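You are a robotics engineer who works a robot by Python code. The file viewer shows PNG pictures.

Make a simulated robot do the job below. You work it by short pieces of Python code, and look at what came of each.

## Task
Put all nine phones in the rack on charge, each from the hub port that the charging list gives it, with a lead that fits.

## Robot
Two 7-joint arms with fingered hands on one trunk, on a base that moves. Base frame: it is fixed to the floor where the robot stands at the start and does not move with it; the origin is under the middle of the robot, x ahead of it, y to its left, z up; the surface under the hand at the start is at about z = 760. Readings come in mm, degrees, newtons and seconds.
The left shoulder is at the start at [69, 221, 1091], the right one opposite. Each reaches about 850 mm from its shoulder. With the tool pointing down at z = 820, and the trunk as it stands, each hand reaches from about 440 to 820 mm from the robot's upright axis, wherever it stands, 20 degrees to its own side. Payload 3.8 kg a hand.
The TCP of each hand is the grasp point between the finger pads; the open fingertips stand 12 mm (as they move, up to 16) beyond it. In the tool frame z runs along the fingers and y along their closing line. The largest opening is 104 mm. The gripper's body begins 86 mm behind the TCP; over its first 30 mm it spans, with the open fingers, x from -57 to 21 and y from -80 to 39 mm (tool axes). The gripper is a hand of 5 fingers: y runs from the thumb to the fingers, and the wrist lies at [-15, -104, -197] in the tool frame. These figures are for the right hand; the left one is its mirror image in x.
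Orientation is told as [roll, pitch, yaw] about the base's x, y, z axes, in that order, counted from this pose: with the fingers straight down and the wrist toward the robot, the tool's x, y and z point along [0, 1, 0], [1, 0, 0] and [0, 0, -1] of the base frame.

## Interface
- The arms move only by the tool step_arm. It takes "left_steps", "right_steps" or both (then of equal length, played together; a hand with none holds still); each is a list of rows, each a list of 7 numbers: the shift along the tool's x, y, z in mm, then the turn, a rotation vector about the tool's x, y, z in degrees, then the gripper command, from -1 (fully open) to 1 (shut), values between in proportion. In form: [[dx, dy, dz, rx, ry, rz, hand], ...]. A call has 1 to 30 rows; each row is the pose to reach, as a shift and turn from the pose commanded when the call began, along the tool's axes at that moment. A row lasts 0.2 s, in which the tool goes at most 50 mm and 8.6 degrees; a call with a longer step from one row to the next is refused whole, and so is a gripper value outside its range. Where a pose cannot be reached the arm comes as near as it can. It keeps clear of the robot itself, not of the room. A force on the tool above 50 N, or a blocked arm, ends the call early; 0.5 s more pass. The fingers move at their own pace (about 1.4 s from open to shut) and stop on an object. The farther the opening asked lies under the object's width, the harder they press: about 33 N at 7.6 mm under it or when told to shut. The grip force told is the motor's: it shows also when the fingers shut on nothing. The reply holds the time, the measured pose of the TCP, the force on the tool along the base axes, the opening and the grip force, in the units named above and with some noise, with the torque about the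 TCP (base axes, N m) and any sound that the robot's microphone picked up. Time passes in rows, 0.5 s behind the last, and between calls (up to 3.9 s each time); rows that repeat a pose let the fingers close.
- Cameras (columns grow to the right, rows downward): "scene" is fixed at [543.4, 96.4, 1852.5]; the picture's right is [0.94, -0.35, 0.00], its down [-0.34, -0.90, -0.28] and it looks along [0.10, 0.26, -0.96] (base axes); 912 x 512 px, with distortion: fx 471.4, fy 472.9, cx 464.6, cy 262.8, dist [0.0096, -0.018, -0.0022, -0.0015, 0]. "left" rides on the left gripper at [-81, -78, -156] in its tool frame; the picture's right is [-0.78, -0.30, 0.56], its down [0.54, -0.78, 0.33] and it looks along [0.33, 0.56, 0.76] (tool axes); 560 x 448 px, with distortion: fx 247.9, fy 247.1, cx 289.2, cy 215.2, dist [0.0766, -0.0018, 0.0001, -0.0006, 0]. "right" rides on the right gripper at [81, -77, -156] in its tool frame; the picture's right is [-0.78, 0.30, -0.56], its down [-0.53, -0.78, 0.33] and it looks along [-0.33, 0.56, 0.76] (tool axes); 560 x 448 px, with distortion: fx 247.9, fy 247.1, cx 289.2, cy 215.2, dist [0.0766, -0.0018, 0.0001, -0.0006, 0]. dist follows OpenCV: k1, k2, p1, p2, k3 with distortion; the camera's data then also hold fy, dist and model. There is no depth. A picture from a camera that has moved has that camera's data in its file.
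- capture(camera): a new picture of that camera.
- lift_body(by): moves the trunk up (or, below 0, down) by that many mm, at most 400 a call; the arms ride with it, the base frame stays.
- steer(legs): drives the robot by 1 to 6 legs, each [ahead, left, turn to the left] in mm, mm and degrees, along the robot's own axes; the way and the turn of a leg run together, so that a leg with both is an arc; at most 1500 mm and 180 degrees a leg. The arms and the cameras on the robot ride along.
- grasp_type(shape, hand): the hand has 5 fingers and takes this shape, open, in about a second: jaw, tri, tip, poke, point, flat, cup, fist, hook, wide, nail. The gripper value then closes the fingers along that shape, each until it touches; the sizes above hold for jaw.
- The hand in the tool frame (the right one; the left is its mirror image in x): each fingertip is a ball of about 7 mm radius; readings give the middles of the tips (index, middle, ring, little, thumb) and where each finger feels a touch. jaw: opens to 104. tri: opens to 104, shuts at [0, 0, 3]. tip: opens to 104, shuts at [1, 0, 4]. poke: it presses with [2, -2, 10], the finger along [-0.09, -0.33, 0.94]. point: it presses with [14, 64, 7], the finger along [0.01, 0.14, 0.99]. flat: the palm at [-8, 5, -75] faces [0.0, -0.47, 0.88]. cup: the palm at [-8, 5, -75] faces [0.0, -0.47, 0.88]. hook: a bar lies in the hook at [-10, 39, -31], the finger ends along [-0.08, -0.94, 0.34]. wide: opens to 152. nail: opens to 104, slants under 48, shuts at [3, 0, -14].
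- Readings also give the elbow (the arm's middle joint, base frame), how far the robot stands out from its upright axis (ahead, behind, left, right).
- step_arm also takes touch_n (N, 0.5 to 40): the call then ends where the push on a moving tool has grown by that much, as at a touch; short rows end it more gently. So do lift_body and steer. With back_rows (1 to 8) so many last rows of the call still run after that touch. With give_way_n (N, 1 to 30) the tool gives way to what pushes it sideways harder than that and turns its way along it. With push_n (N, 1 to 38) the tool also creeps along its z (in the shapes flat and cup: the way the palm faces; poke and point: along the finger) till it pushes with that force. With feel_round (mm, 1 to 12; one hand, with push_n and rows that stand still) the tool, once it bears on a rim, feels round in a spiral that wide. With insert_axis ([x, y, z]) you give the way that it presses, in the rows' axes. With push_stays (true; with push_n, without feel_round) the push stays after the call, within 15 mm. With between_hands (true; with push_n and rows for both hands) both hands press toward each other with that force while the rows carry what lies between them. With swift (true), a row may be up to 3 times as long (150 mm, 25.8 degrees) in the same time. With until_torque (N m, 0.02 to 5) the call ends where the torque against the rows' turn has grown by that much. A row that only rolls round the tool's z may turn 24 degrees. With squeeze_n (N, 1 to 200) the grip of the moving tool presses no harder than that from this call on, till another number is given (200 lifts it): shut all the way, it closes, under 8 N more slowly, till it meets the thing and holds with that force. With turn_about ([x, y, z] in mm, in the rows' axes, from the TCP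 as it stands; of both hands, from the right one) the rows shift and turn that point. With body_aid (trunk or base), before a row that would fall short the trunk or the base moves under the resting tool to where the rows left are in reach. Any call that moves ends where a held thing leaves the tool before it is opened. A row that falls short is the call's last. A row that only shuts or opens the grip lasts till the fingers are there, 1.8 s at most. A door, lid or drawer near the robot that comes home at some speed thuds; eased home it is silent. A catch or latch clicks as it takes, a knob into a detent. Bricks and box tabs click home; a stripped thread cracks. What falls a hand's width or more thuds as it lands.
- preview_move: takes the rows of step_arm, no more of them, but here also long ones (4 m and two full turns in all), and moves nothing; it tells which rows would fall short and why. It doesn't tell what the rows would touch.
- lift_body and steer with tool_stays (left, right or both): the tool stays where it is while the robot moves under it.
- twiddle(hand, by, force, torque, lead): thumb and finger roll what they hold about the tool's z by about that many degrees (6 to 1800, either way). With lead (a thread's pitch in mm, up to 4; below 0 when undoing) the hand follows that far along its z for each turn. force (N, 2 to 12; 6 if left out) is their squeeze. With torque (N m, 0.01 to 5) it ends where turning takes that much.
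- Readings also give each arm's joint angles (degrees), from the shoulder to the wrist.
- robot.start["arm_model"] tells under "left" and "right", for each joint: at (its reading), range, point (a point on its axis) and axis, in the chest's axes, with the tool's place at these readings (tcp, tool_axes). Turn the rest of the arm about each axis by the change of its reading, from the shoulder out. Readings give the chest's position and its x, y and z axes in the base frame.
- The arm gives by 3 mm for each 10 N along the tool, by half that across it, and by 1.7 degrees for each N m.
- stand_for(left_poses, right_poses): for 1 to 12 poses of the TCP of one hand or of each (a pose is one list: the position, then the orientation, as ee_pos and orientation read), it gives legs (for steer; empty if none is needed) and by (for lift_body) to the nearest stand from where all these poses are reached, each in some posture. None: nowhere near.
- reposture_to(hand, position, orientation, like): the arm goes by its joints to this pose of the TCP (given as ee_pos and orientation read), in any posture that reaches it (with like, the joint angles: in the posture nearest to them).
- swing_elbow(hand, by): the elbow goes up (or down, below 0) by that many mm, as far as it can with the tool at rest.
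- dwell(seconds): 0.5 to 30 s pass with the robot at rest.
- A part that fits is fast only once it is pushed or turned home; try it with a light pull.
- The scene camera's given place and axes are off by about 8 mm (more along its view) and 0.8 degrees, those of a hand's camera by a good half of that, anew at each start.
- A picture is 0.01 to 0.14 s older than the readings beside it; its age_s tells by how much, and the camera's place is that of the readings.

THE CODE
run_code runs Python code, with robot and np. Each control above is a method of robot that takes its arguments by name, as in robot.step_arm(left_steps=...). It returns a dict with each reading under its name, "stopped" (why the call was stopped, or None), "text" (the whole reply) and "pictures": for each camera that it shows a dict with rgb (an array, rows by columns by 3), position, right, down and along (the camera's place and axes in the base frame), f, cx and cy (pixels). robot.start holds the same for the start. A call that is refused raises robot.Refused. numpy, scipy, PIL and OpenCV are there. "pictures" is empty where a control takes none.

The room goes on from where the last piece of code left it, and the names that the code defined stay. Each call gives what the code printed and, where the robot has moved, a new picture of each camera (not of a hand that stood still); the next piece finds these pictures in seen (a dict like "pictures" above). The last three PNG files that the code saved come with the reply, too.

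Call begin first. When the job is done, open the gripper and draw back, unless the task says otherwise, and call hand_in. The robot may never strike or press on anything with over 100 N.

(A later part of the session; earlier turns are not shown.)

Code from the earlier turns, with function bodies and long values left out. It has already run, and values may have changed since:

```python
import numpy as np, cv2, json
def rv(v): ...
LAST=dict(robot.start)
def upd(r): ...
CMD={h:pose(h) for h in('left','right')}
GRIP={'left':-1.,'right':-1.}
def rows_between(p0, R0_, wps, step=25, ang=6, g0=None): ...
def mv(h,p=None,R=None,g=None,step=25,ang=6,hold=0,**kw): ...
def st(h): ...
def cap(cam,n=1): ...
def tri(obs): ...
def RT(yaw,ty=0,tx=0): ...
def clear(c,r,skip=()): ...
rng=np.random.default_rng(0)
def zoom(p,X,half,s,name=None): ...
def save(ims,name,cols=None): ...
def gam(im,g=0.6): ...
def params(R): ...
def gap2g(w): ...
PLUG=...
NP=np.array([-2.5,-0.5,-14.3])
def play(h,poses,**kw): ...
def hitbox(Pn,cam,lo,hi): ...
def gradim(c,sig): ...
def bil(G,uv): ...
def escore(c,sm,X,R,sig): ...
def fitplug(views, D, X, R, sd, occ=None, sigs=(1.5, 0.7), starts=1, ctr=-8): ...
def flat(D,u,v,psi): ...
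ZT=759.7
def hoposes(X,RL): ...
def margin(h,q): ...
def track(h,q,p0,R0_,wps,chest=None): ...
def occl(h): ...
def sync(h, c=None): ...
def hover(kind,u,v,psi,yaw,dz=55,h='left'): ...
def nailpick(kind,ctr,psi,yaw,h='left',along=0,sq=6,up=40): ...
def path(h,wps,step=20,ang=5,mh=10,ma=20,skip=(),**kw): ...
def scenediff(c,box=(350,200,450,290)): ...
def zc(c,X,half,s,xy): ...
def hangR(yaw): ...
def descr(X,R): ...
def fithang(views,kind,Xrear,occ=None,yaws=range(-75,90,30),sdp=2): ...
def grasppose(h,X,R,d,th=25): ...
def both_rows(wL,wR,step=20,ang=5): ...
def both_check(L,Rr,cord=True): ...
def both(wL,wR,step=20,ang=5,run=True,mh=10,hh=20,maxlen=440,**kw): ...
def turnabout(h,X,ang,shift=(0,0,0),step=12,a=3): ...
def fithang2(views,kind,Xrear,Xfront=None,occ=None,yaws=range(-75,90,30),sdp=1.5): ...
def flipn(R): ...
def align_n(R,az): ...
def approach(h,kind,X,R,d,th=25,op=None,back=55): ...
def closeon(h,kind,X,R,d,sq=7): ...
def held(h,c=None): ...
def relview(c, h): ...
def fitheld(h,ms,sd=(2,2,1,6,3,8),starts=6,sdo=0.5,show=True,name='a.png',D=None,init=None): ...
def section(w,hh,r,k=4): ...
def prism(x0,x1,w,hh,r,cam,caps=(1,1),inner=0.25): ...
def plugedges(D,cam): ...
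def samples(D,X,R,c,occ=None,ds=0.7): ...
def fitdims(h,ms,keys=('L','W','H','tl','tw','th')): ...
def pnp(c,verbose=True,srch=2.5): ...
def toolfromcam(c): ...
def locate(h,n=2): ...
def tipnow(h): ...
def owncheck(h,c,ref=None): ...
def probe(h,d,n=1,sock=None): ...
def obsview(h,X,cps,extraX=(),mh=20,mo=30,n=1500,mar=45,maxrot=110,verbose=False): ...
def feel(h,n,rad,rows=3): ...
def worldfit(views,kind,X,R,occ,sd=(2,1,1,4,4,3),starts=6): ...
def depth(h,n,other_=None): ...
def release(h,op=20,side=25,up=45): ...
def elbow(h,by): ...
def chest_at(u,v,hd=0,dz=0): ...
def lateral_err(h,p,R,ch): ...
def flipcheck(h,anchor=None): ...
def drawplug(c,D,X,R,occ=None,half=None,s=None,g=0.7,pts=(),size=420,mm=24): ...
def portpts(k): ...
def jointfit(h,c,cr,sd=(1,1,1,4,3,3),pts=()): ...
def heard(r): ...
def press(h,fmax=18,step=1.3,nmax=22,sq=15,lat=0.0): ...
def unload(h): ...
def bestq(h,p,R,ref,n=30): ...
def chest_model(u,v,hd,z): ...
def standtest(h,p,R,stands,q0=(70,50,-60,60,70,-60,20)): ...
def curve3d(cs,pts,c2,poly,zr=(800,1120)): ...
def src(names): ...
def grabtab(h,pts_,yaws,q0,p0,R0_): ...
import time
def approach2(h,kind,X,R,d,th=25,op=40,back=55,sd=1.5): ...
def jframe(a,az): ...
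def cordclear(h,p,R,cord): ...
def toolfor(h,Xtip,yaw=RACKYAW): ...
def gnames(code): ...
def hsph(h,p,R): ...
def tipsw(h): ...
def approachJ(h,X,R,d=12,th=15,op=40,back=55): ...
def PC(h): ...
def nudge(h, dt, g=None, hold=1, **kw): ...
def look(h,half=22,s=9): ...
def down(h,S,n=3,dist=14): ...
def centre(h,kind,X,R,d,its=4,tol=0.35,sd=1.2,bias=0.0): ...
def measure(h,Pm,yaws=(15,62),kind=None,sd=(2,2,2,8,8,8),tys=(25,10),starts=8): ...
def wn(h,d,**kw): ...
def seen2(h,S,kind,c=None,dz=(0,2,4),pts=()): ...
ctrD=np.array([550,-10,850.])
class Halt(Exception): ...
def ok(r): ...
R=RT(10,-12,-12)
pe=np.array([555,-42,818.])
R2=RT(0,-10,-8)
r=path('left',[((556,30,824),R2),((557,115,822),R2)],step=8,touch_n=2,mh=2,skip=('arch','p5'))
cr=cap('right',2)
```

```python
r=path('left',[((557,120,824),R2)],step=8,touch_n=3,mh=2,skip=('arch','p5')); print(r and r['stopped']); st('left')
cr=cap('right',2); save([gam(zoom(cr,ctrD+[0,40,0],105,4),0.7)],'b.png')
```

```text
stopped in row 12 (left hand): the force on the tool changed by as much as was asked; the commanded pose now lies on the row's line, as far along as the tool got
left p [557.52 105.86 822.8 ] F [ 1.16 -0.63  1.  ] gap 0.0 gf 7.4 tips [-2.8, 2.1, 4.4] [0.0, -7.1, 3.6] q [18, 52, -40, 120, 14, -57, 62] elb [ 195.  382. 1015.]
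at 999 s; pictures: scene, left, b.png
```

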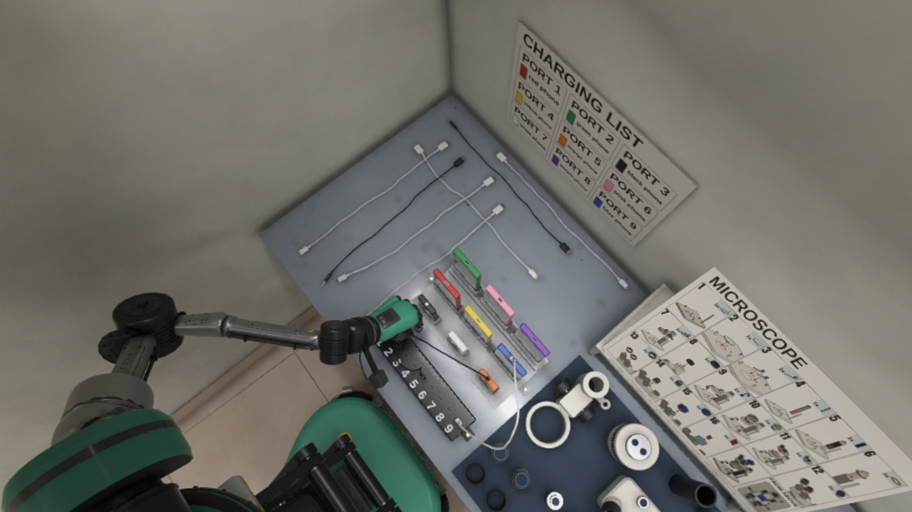

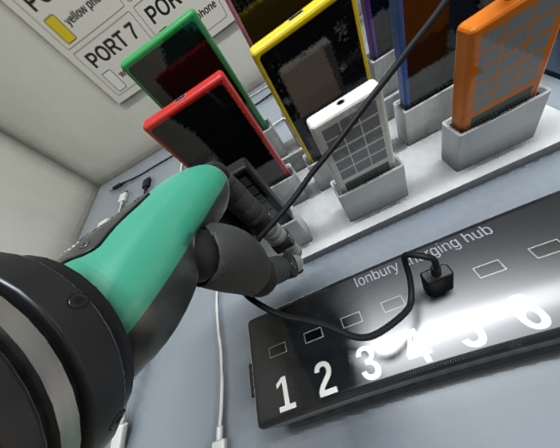

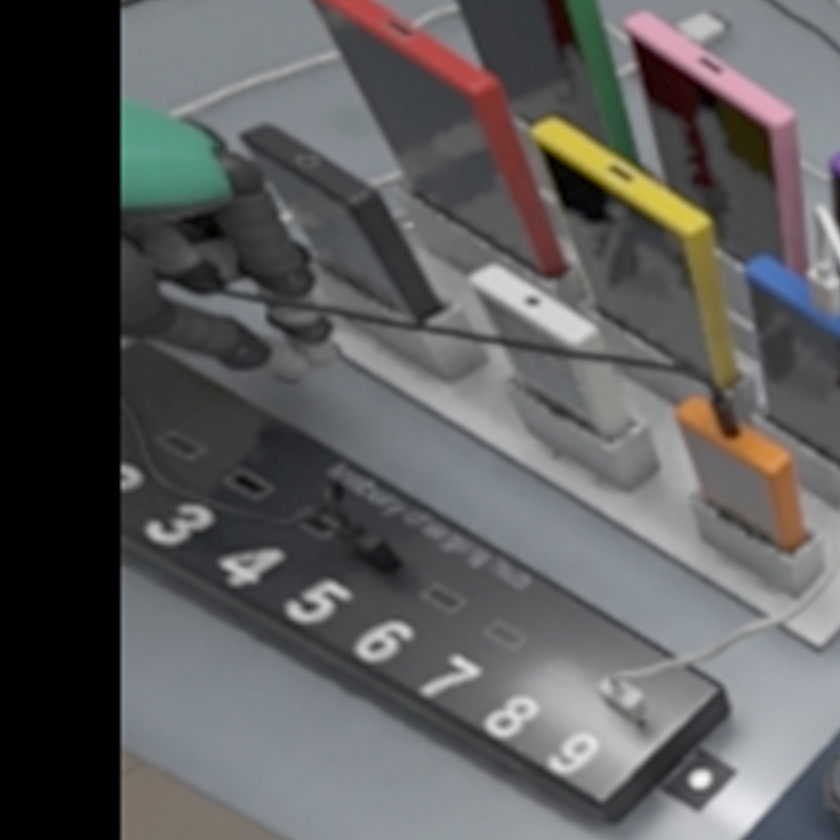

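```python
p,R=CMD['left']; mv('left',p+[0,-15,0],step=6)
mv('left',g=gap2g(45),hold=3)
p,R=CMD['left']; r=play('left',rows_between(p,R,[(p+[-8,0,25],R,GRIP['left']),(p+[-15,5,90],R,GRIP['left'])],8,5),touch_n=3); print(r['stopped'])
cr=cap('right',2); save([gam(zoom(cr,ctrD+[0,40,0],105,4),0.7)],'b.png')
```

```text
None
at 1008 s; pictures: scene, left, b.png
```

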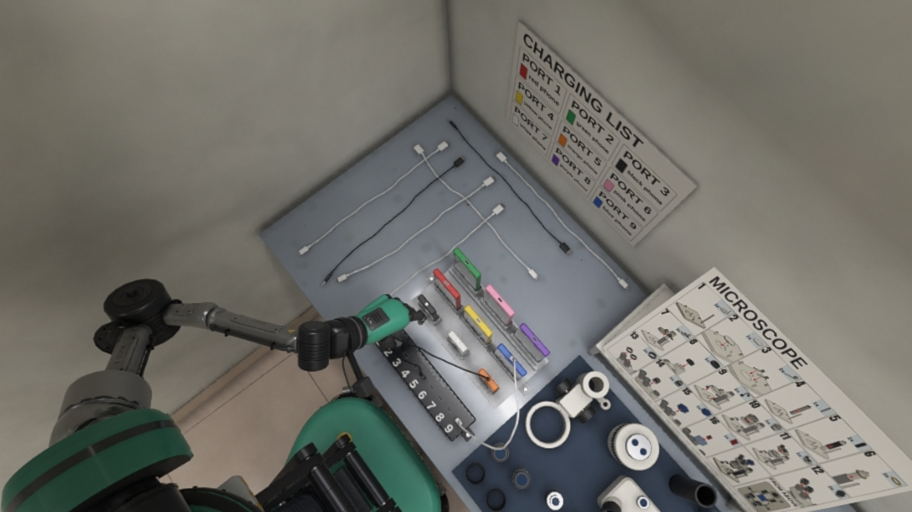

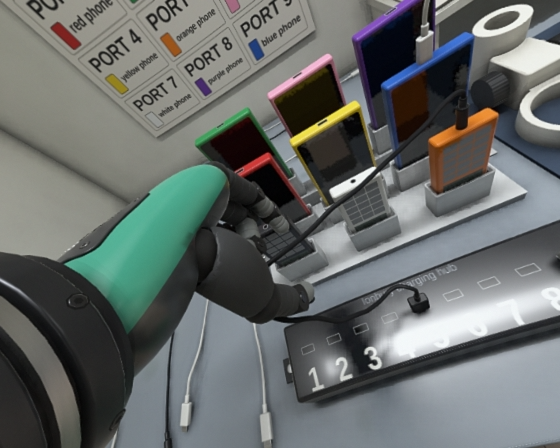

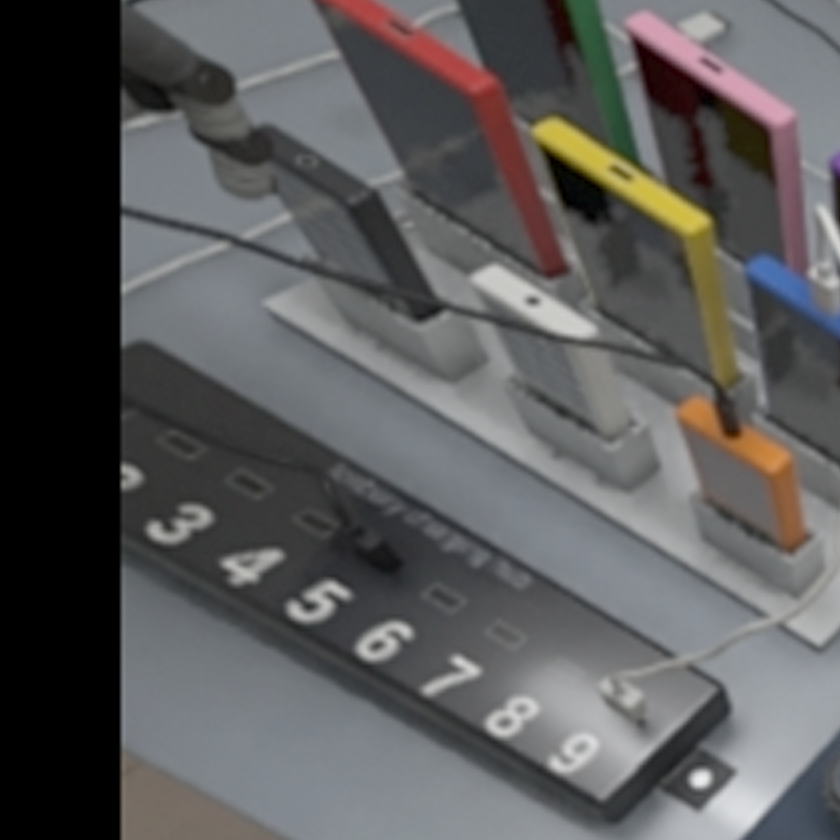

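```python
mv('left',g=gap2g(80),hold=3)
p,R=CMD['left']; r=play('left',rows_between(p,R,[(p+[5,-25,10],R,GRIP['left']),(p+[5,-35,70],R,GRIP['left'])],8,5),touch_n=3); print(r['stopped'])
```

```text
None
at 1014 s; pictures: scene, left
```

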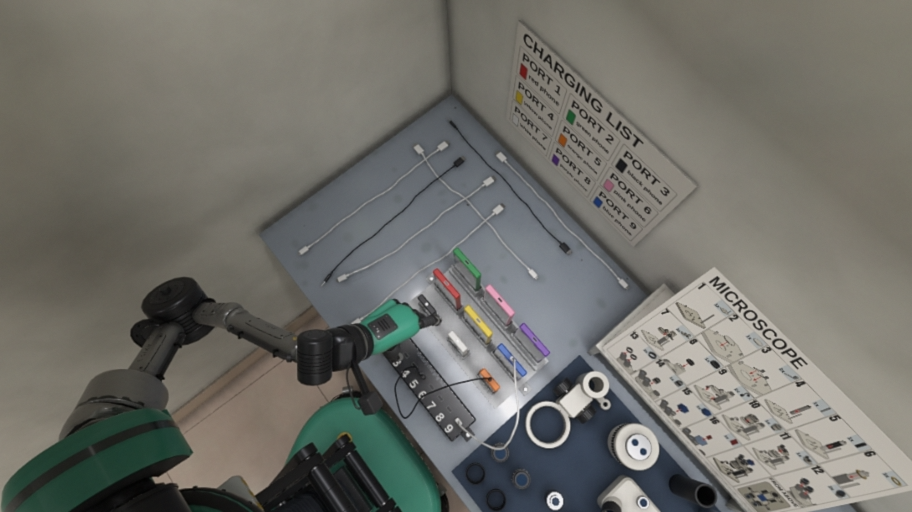

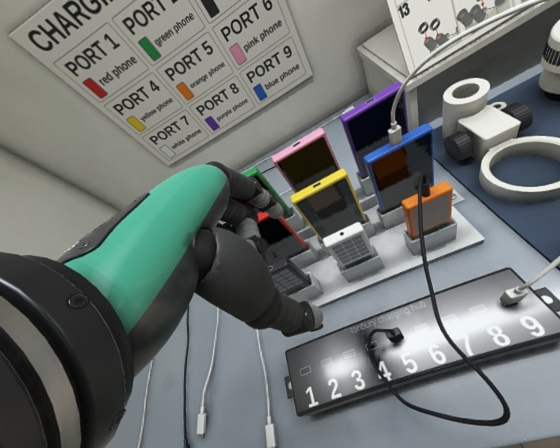

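```python
ok(path('left',[((520,250,960),RT(-40,0))],step=25))
upd(robot.grasp_type(shape='nail',hand='left')); GRIP['left']=-1; mv('left',g=gap2g(21),hold=2)
for yaw in(-89,-100,-75):
    R=RT(yaw); p=np.array([461,221,ZT+4])-R@NP; print(yaw,clear(*hsph('left',p,R),('table',)))
o=hover('C',461,221,180,-89)
```

```text
-89 (1.2, 'hub', 2)
-100 (10.5, 'hub', 2)
-75 (-2.4, 'hub', 2)
plug centre [461.47 220.7  762.85] psi 178.3 score 1.19
left p [462.98 219.48 804.  ] F [-0.32  0.01 -0.7 ] gap 22.2 gf 0.0 tips [-3.1, 18.3, -14.0] [-3.6, -19.3, -15.0] q [15, 68, -30, 103, 101, -65, -77] elb [ 178.  432. 1086.]
at 1022 s; pictures: scene, left, a.png
```

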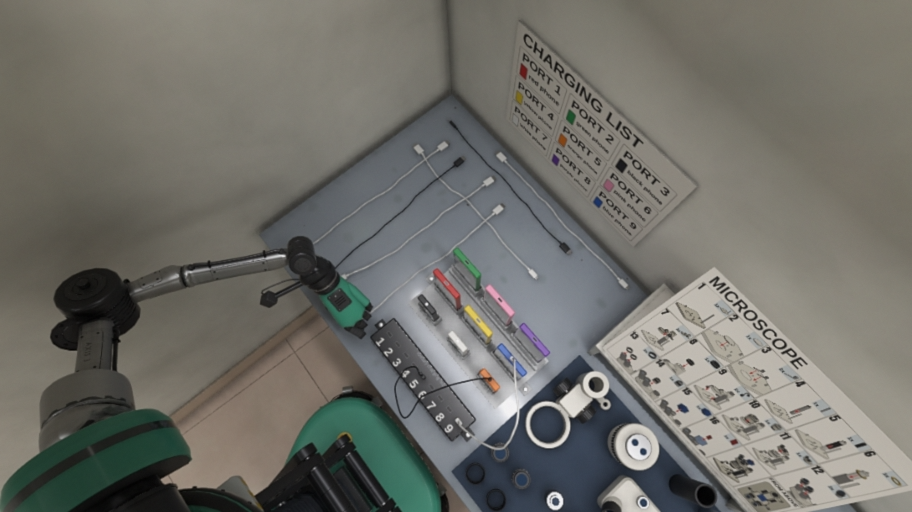

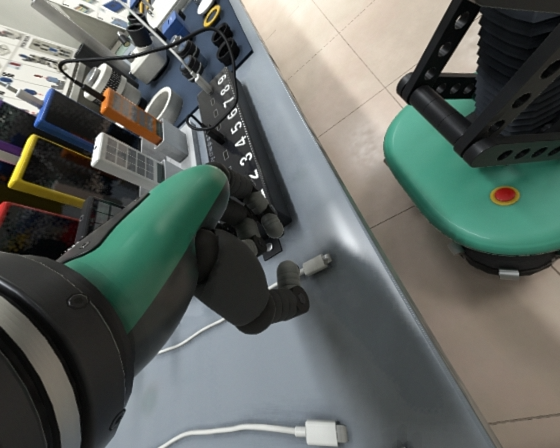

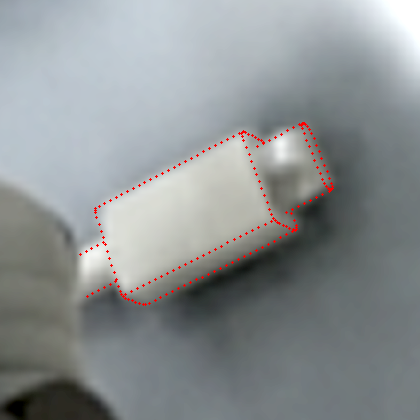

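```python
r=nailpick('C',o[0],o[1],-100)
```

```text
touch z 754.1999999999999 gap 7.4
left p [464.1  219.93 793.3 ] F [ 0.78 -0.49 -0.8 ] gap 6.5 gf 6.3 tips [-3.8, 8.8, -14.4] [-1.6, -13.3, -14.3] q [20, 63, -33, 98, 99, -74, -87] elb [ 189.  418. 1069.]
at 1029 s; pictures: scene, left, a.png
```

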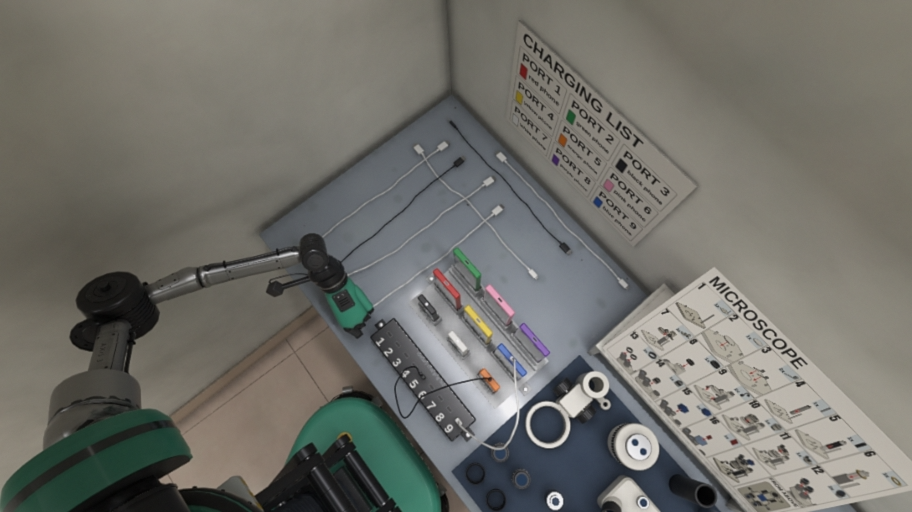

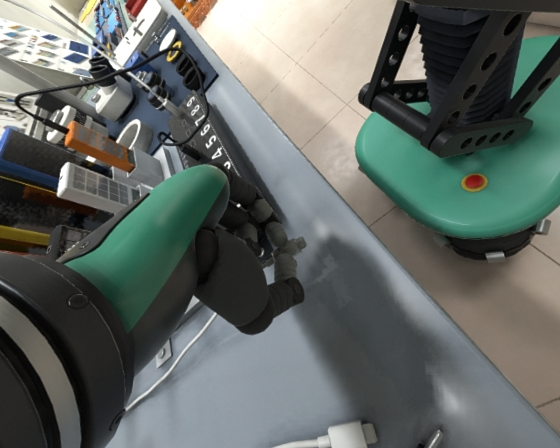

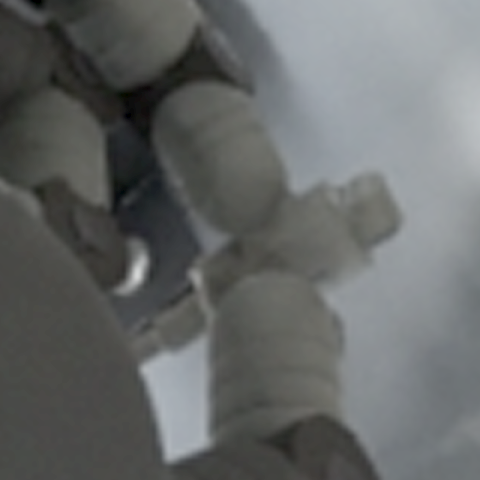

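```python
w=[((480,235,870),RT(-95)),((580,250,1020),RT(-85,5)),((680,255,1140),RT(-80,12)),((690,260,1220),RT(-78,12,-8)),((600,250,1310),RT(-65,-5,-15)),((520,220,1345),RT(-45,-20,-15)),((480,140,1345),RT(-35,-28,-15))]
print(track('left',LAST['left_joint angles'],*CMD['left'],w)[:4])
ok(path('left',w,step=14))
ok(path('right',[((500,-150,1140),RT(15,15)),((510,20,1080),RT(20,20))],step=25))
upd(robot.dwell(seconds=4)); st('left'); cs=cap('scene',2); cr=cap('right',2)
```

```text
(array([ 81.02,  56.19, -15.11, 106.43, 105.89, -95.37,  33.64]), 6.767537740015342, (58.0, 'lwall', 12), 0.04375490393304533)
left p [ 481.72  139.8  1345.5 ] F [ 0.67  0.08 -0.3 ] gap 6.4 gf 6.5 tips [-4.3, 8.9, -14.4] [-2.1, -13.3, -14.0] q [87, 65, -27, 107, 113, -87, 31] elb [ 267.  422. 1210.]
at 1051 s; pictures: scene, right, left
```

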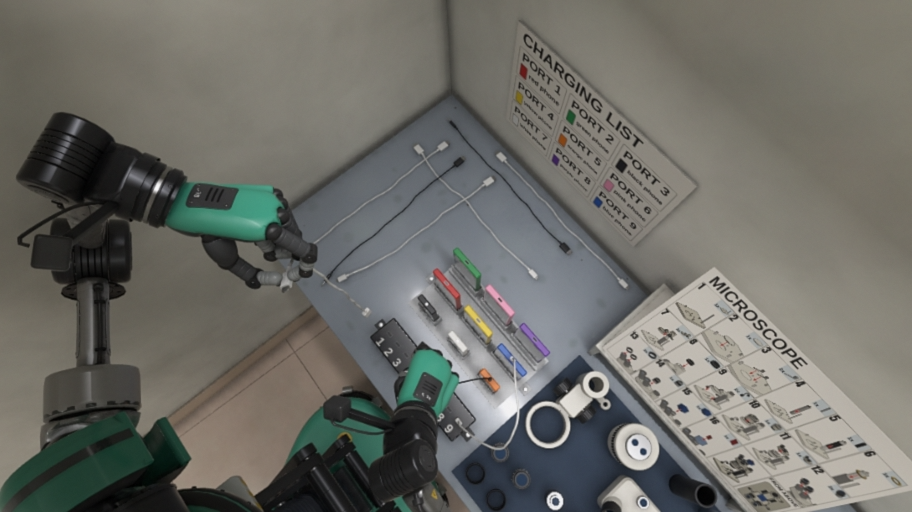

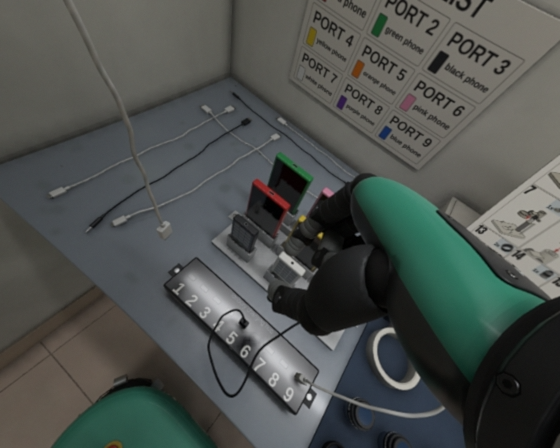

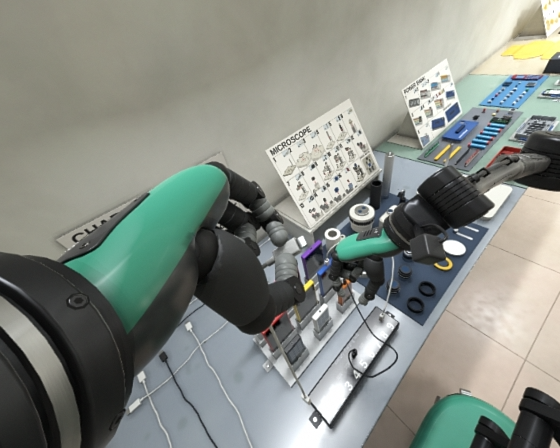

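```python
def hangviews(h,X0,wait=2):
    sg=1 if h=='right' else -1; f=np.array([1,sg,1.])
    ok(path(h,[(X0+f*[10,-80,30],RT(sg*35,-sg*10,-25))],step=20,ang=6)); 
    if wait: upd(robot.dwell(seconds=wait))
    a=cap(h,2)
    ok(path(h,[(X0+f*[0,-70,45],RT(sg*10,sg*28,3))],step=20,ang=6)); b=cap(h,2)
    return b,a
def autofit(views,kind,X0,rad=4,n=10,show=True):
    D=PLUG[kind]; o=[]; yaws=[0]*n if kind=='J' else np.linspace(-90,90,n,endpoint=False)
    for y in yaws:
        R=rv(np.r_[rng.normal(size=2)*6,0])@hangR(y); X=X0+rng.normal(size=3)*rad*0.4+R[:,0]*D['L']/2
        X,R,x,s_=fitplug(views,D,X,R,[rad,rad,rad,0 if kind=='J' else 20,15,15],None,(3.5,2,1.2,0.7),starts=1,ctr=-D['L']/2)
        o.append((sum(escore(c,samples(D,X,R,c,None),X,R,0.7) for c in views),X,R))
    o.sort(key=lambda a:-a[0]); s_,X,R=o[0]
    X,R,x,sc_=fitplug(views,D,X,R,[1,1,1,0 if kind=='J' else 6,4,4],None,(0.7,),starts=3)
    print([(round(a[0]),descr(a[1],a[2])[-9:]) for a in o[:3]],round(sc_,2)); print(descr(X,R))
    if show: save([drawplug(v,D,X,R,mm=28) for v in views],'a.png')
    return X,R
X0,e=tri([(cr,(165,228)),(cs,(366,312))]); print(X0,e)
v1,v2=hangviews('right',X0); t0=time.time(); XA,RA=autofit([v1,v2],'A',X0); print(time.time()-t0)
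```

```text
[502.48 172.75 944.31] [1.3, 0.7]
[(274, 'yaw -77.3'), (274, 'yaw -77.6'), (274, 'yaw -77.6')] 0.67
front [500.8 175.  923.6] axis [ 0.03  0.02 -1.  ] yaw -77.2
6.0217015743255615
at 1057 s; pictures: scene, right, a.png
```

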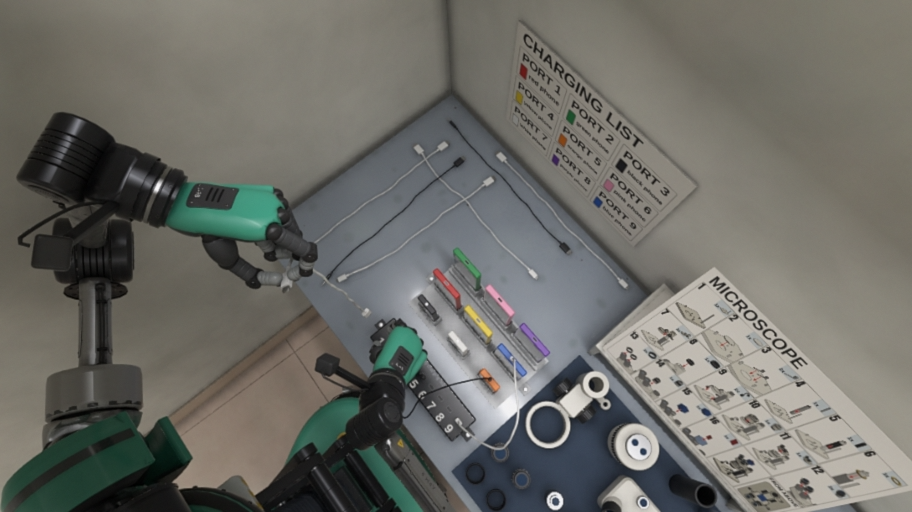

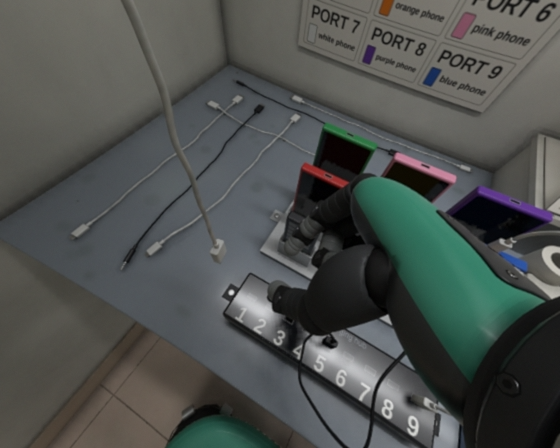

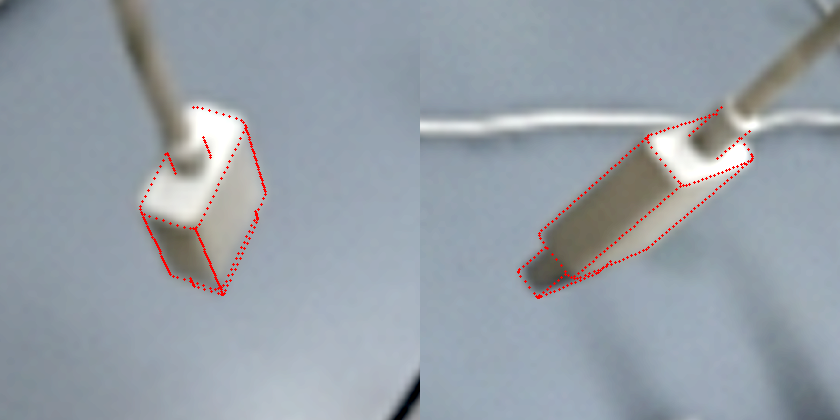

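```python
sh=np.array([-48,-62,10.]); pl,Rl=CMD['left']; pr,Rr_=CMD['right']
ok(both([(pl+sh,Rl)],[(pr+sh+[10,0,0],RT(20,25))],step=10,maxlen=600)); upd(robot.dwell(seconds=6)); X0=XA+sh+[0,0,12]
v1=cap('right',2)
ok(path('right',[(X0+[50,-60,35],RT(55,15,-10)),(X0+[70,-20,20],RT(88,10,-20))],step=20,ang=6)); v2=cap('right',2)
XA,RA=autofit([v1,v2],'A',X0,n=8)
```

```text
[(354, 'yaw -78.9'), (354, 'yaw -79.1'), (353, 'yaw -77.1')] 0.86
front [457.8 116.9 934.8] axis [ 0.01  0.05 -1.  ] yaw -78.4
at 1068 s; pictures: scene, right, left, a.png
```

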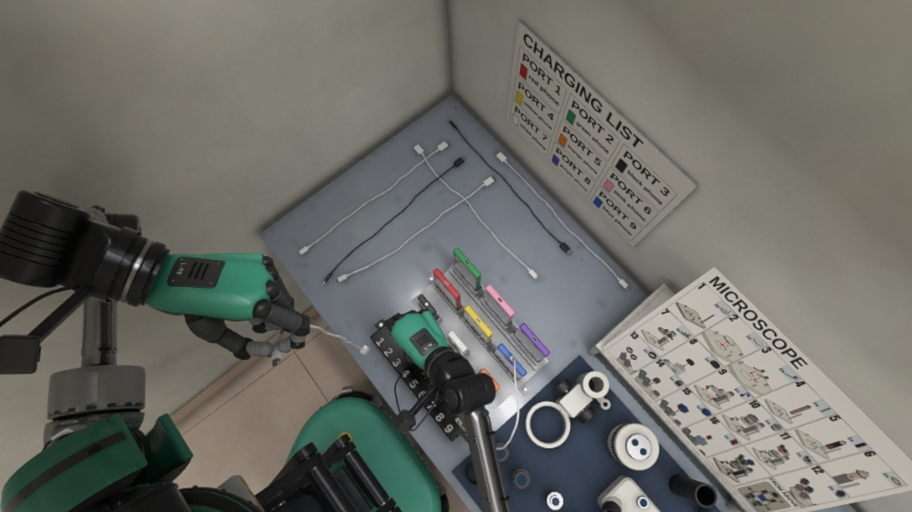

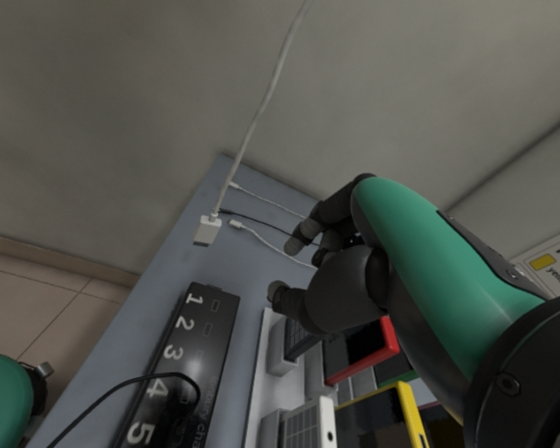

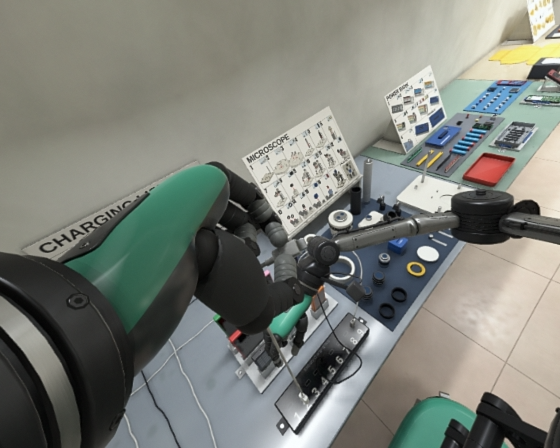

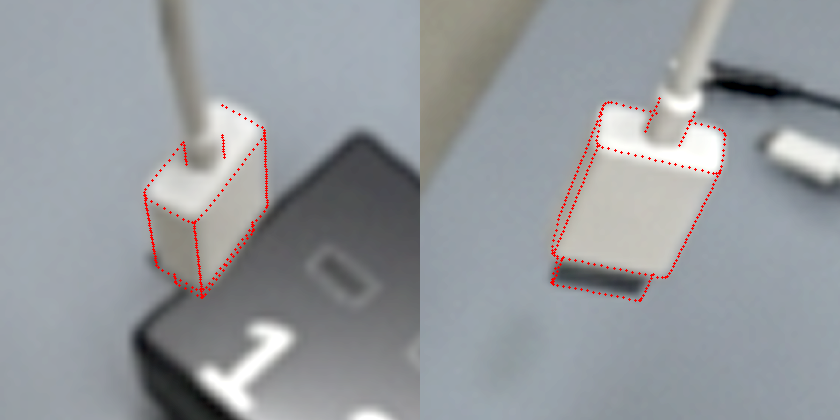

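```python
def around(h,kind,X,R,d,th=18,op=40,back=55,bias=0.0,skip=()):
    D=PLUG[kind]; pg,Rg=grasppose(h,X,R,d,th); sg=-1 if h=='right' else 1
    print('grasp',pg,params(Rg)); mv(h,g=gap2g(op))
    ok(path(h,[(pg+sg*R[:,1]*back+[0,0,8],Rg)],ma=15,skip=skip))
    ok(path(h,[(pg,Rg)],step=8,ma=15,skip=skip))
    c2=cap(h,2); oc=occl(h); sync(h,c2)
    X2,R2,x,s_=fitplug([c2],D,X,R,[0.3,2,1.0,0 if kind=='J' else 4,0 if kind=='J' else 1,0 if kind=='J' else 1.5],oc,(2.5,1.2,0.7),starts=3); print('in',x,round(s_,2))
    i0=drawplug(c2,D,X2,R2,oc,pts=tipsw(h))
    if s_<0.5 or np.abs(x[1:3]).max()>5: save([i0],'a.png'); raise Halt('poor fit')
    mv(h,g=gap2g(D['H']+18),hold=3)
    ims=centre(h,kind,X2,R2,d,bias=bias,tol=0.35 if kind=='J' else 0.7); st(h); save([i0,ims[-1]],'a.png')
RA=align_n(RA,102); around('right','A',XA,RA,16)
```

```text
grasp [458.54 116.49 953.93] [102.46  16.84  -2.95]
in [ 0.11  3.87 -3.2  -2.27 -0.43  0.46] 0.58
off [ 0.18 -3.32  2.18] score 0.7
off [0.11 0.13 0.49] score 0.63
right p [457.89 113.28 953.7 ] F [ 0.38  0.18 -0.5 ] gap 24.3 gf 0.0 tips [-0.4, 19.2, 4.7] [0.1, -21.5, 3.1] q [79, 6, -82, 77, 109, -67, -34] elb [ 409. -280. 1127.]
at 1076 s; pictures: scene, right, a.png
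```

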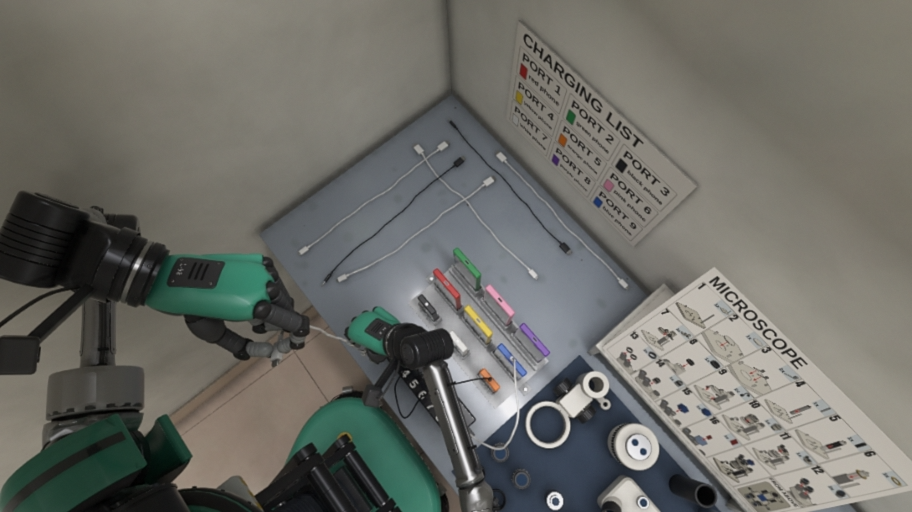

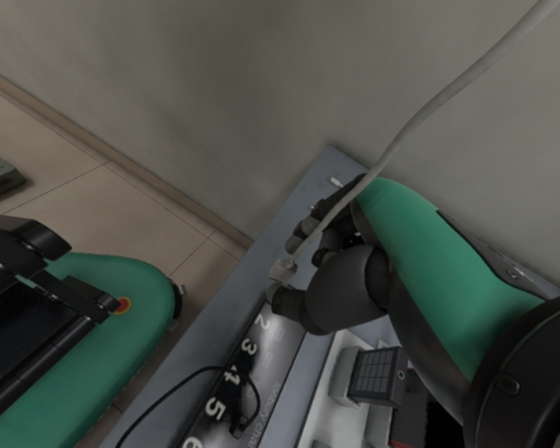

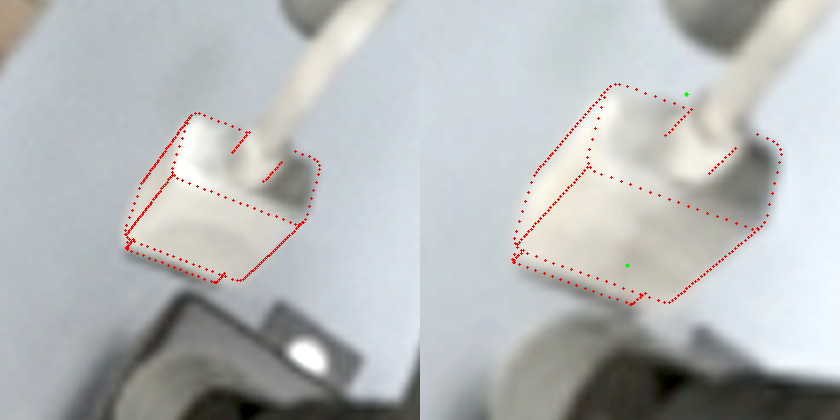

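```python
nudge('right',[0,0,0],g=1,hold=6,squeeze_n=7); im=look('right'); save([im],'a.png')
wL=[((470,170,1320),RT(-45,-15,-15)),((570,320,1210),RT(-55,15,-10)),((640,360,1060),RT(-60,40)),((620,310,965),RT(-60,55)),((565,235,940),RT(-60,62))]
wR=[((470,90,985),RT(85,15)),((520,70,1030),RT(60,5)),((550,70,1170),RT(55,-25)),((570,130,1260),RT(62,-50)),((578,185,1305),RT(70,-62))]
print([round(np.linalg.norm(np.array(a[0])-b[0])) for a,b in zip(wL,wR)])
ok(both(wL[:3],wR[:3],step=18)); st('left'); st('right')
```

```text
5.1 7.0 [1.2, 9.5, 4.1] [-0.9, -9.1, 2.5] [[0.7, 3.8, 2.7], None, None, None, [-0.3, -3.8, 2.7]] shift [-0.    0.07  1.37]
[344, 312, 323, 349, 369]
left p [ 640.22  360.27 1059.9 ] F [0.43 0.91 0.2 ] gap 6.8 gf 5.7 tips [-3.7, 10.2, -14.4] [-2.7, -12.6, -14.9] q [40, 88, -31, 104, 93, -43, -59] elb [ 166.  456. 1193.]
right p [ 550.29   70.85 1172.5 ] F [ 0.23  0.34 -0.8 ] gap 5.0 gf 7.2 tips [1.2, 9.5, 4.1] [-0.9, -9.1, 2.5] q [120, 10, -88, 96, 76, -73, 28] elb [ 387. -297. 1324.]
at 1085 s; pictures: scene, right, left, a.png
```

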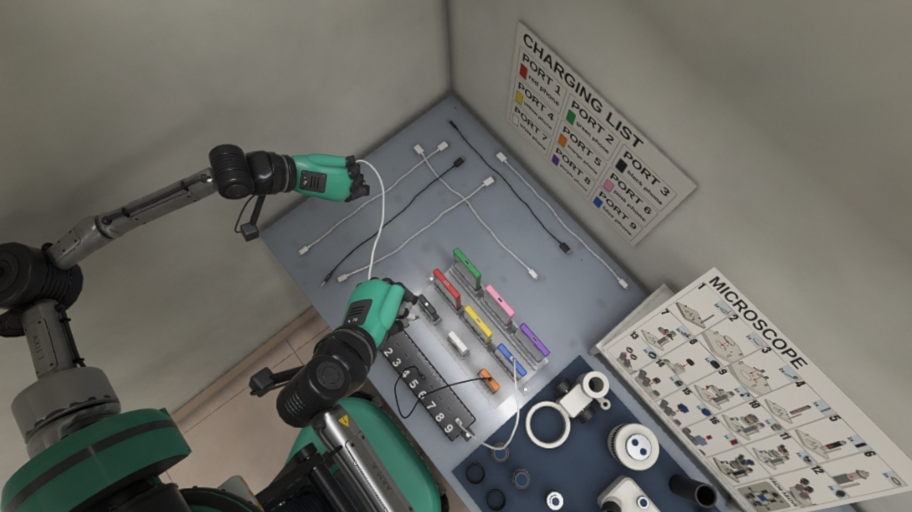

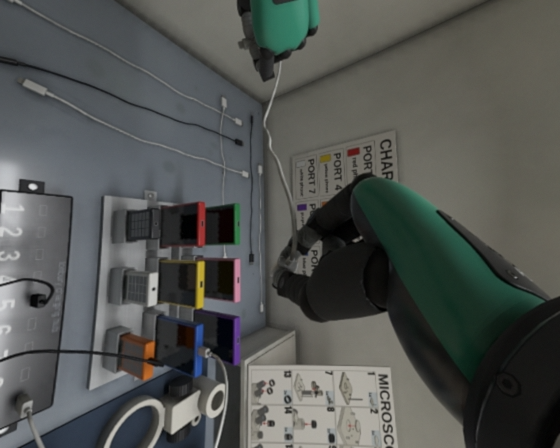

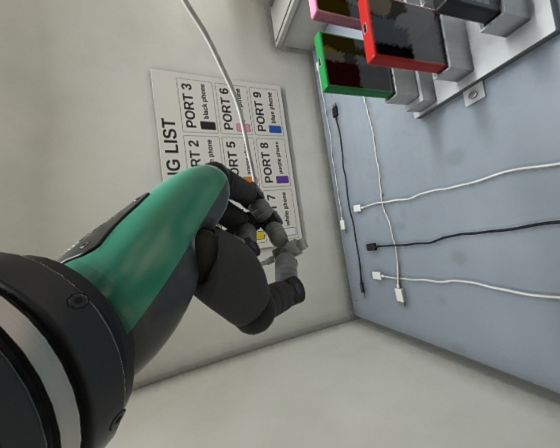

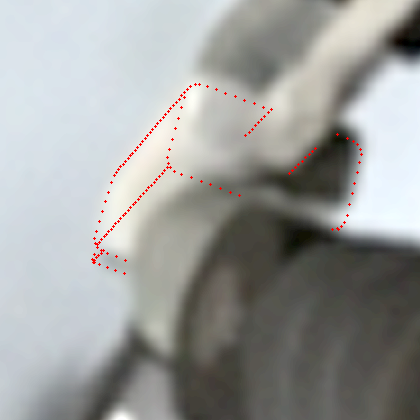

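```python
elbow('left',-90)
wL=[((625,310,965),RT(-72,55)),((568,232,925),RT(-82,65))]
ok(both(wL,wR[3:],step=18)); st('left')
mv('left',g=gap2g(38),hold=4)
p,R=CMD['left']
ok(path('left',[(p+[-45,0,22],R),(p+[-55,50,45],RT(-55,25))],step=10)); ok(path('left',[((540,350,990),RT(-20,-5))],step=20))
upd(robot.grasp_type(shape='tip',hand='left')); GRIP['left']=-1; mv('left',g=gap2g(40),hold=2); st('left')
cs=cap('scene',2); cl=cap('left',2)
```

```text
None
left p [ 638.93  359.04 1061.2 ] F [-0.43 -0.91  0.3 ] gap 6.8 gf 5.2 tips [-4.5, 8.2, -15.2] [-2.7, -12.6, -14.9] q [19, 68, 4, 104, 78, -60, -61] elb [ 184.  436. 1108.]
left p [568.04 234.33 924.1 ] F [ 0.32 -0.01 -0.5 ] gap 6.8 gf 6.3 tips [-4.5, 8.2, -15.2] [-2.7, -12.6, -14.9] q [-23, 45, 14, 124, 79, -30, -109] elb [  60.  376. 1012.]
left p [540.5  349.35 988.5 ] F [ 0.13  0.06 -0.3 ] gap 40.8 gf 0.1 tips [0.0, 27.9, 4.4] [-0.8, -29.0, 2.4] q [-3, 65, 22, 108, 81, -74, -10] elb [ 142.  433. 1089.]
at 1101 s; pictures: scene, right, left
```

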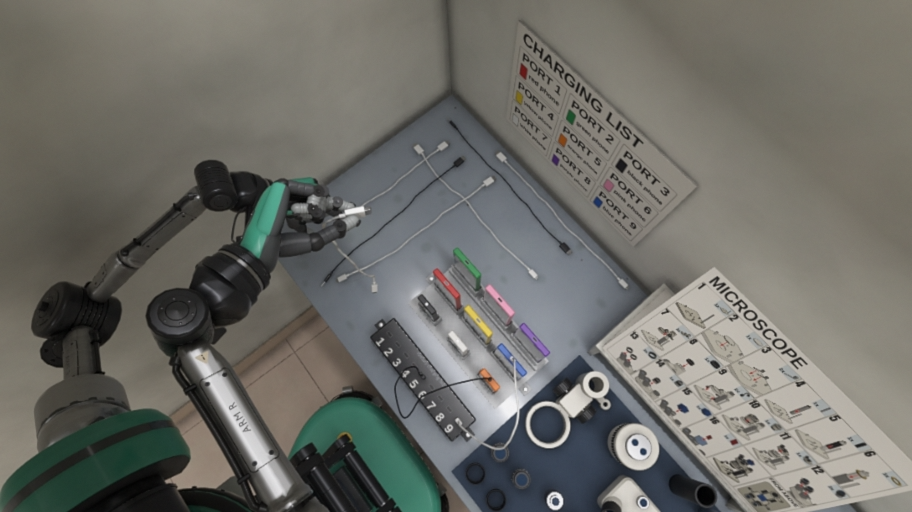

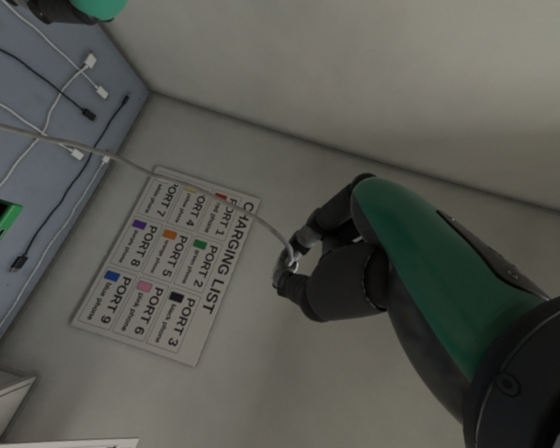

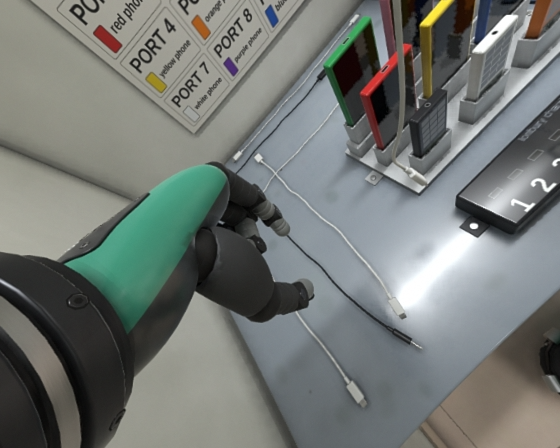

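```python
X0,e=tri([(cl,(416,177)),(cs,(375,287))]); print(X0,e)
v1,v2=hangviews('left',X0,wait=3); XC,RC=autofit([v1,v2],'C',X0,n=12)
```

```text
[544.49 214.29 906.09] [1.0, 0.4]
[(325, ' yaw 64.5'), (320, ' yaw 87.2'), (319, ' yaw 64.9')] 1.0
front [539.7 212.7 900.6] axis [-0.41 -0.24 -0.88] yaw 65.4
at 1109 s; pictures: scene, left, a.png
```

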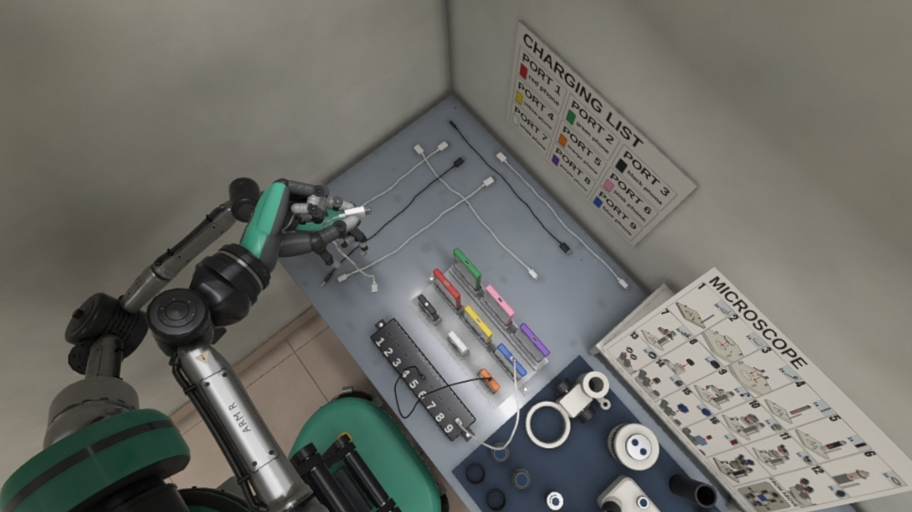

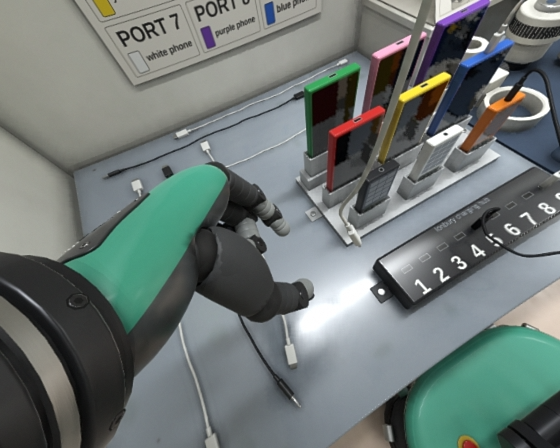

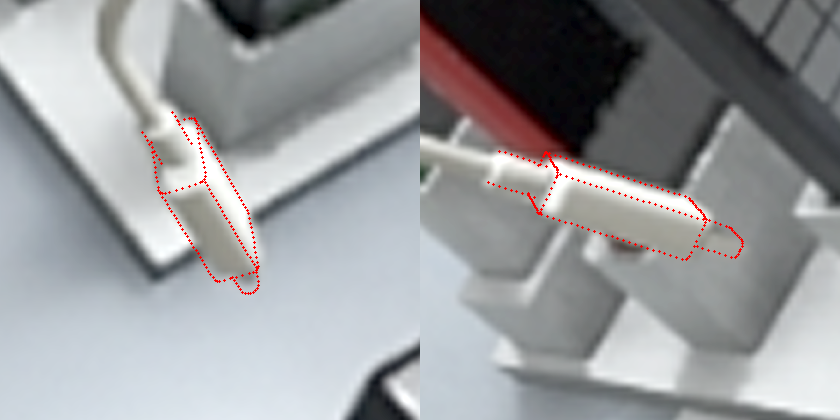

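```python
def reachtab(h,X,R,shifts,azs,d=12.5,ths=(18,)):
    sg=-1 if h=='right' else 1
    for s_ in shifts:
        row=[]
        for az in azs:
            Rp=align_n(R,az) if isinstance(az,(int,float)) and abs(np.cos(np.radians(az))*R[0,2]+np.sin(np.radians(az))*R[1,2])>0.85*np.hypot(R[0,2],R[1,2]) else jframe(R[:,0],az)
            for th in ths:
                pg,Rg=grasppose(h,X+s_,Rp,d,th); pre=pg+sg*Rp[:,1]*45+[0,0,8]
                q,m,ba,em,_=track(h,LAST[h+'_joint angles'],*CMD[h],[(pre,Rg),(pg,Rg)])
                ch=min(clear(*hsph(h,pre,Rg))[0],clear(*hsph(h,pg,Rg))[0],ba[0])
                row.append('%d/%d:'%(az,th)+('--' if em>2 else 'm%d c%d'%(m,ch)))
        print(s_,' '.join(row))
reachtab('left',XC,RC,[np.array(s_) for s_ in[(0,0,0),(-50,0,20),(-90,0,20),(-90,50,20),(-90,-50,40)]],[-115,-75,65])
```

```text
[0 0 0] -115/18:-- -75/18:-- 65/18:m5 c62
[-50   0  20] -115/18:-- -75/18:m4 c69 65/18:m4 c53
[-90   0  20] -115/18:m2 c68 -75/18:m5 c75 65/18:m4 c45
[-90  50  20] -115/18:-- -75/18:m3 c63 65/18:m8 c38
[-90 -50  40] -115/18:m2 c69 -75/18:m7 c64 65/18:m2 c50
at 1109 s; pictures: none, as the robot has not moved
```

```python
X0=XC-RC[:,0]*10; ok(path('left',[(X0+[0,95,45],RT(-10,-28,3))],step=15))
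ok(turnabout('right',np.array([535,205,0.]),60,(-20,0,10),step=12,a=4)); upd(robot.dwell(seconds=5)); st('right')
cs=cap('scene',2); cl=cap('left',2); save([gam(zoom(cl,X0+[-25,0,10],40,7),0.7)],'a.png')
```

```text
right p [ 554.12  232.84 1313.1 ] F [-0.18  0.38  0.3 ] gap 5.0 gf 6.9 tips [1.2, 9.5, 4.1] [-0.9, -9.1, 2.5] q [111, -2, -70, 72, 104, -45, -76] elb [ 403. -242. 1288.]
at 1118 s; pictures: scene, right, left, a.png
```

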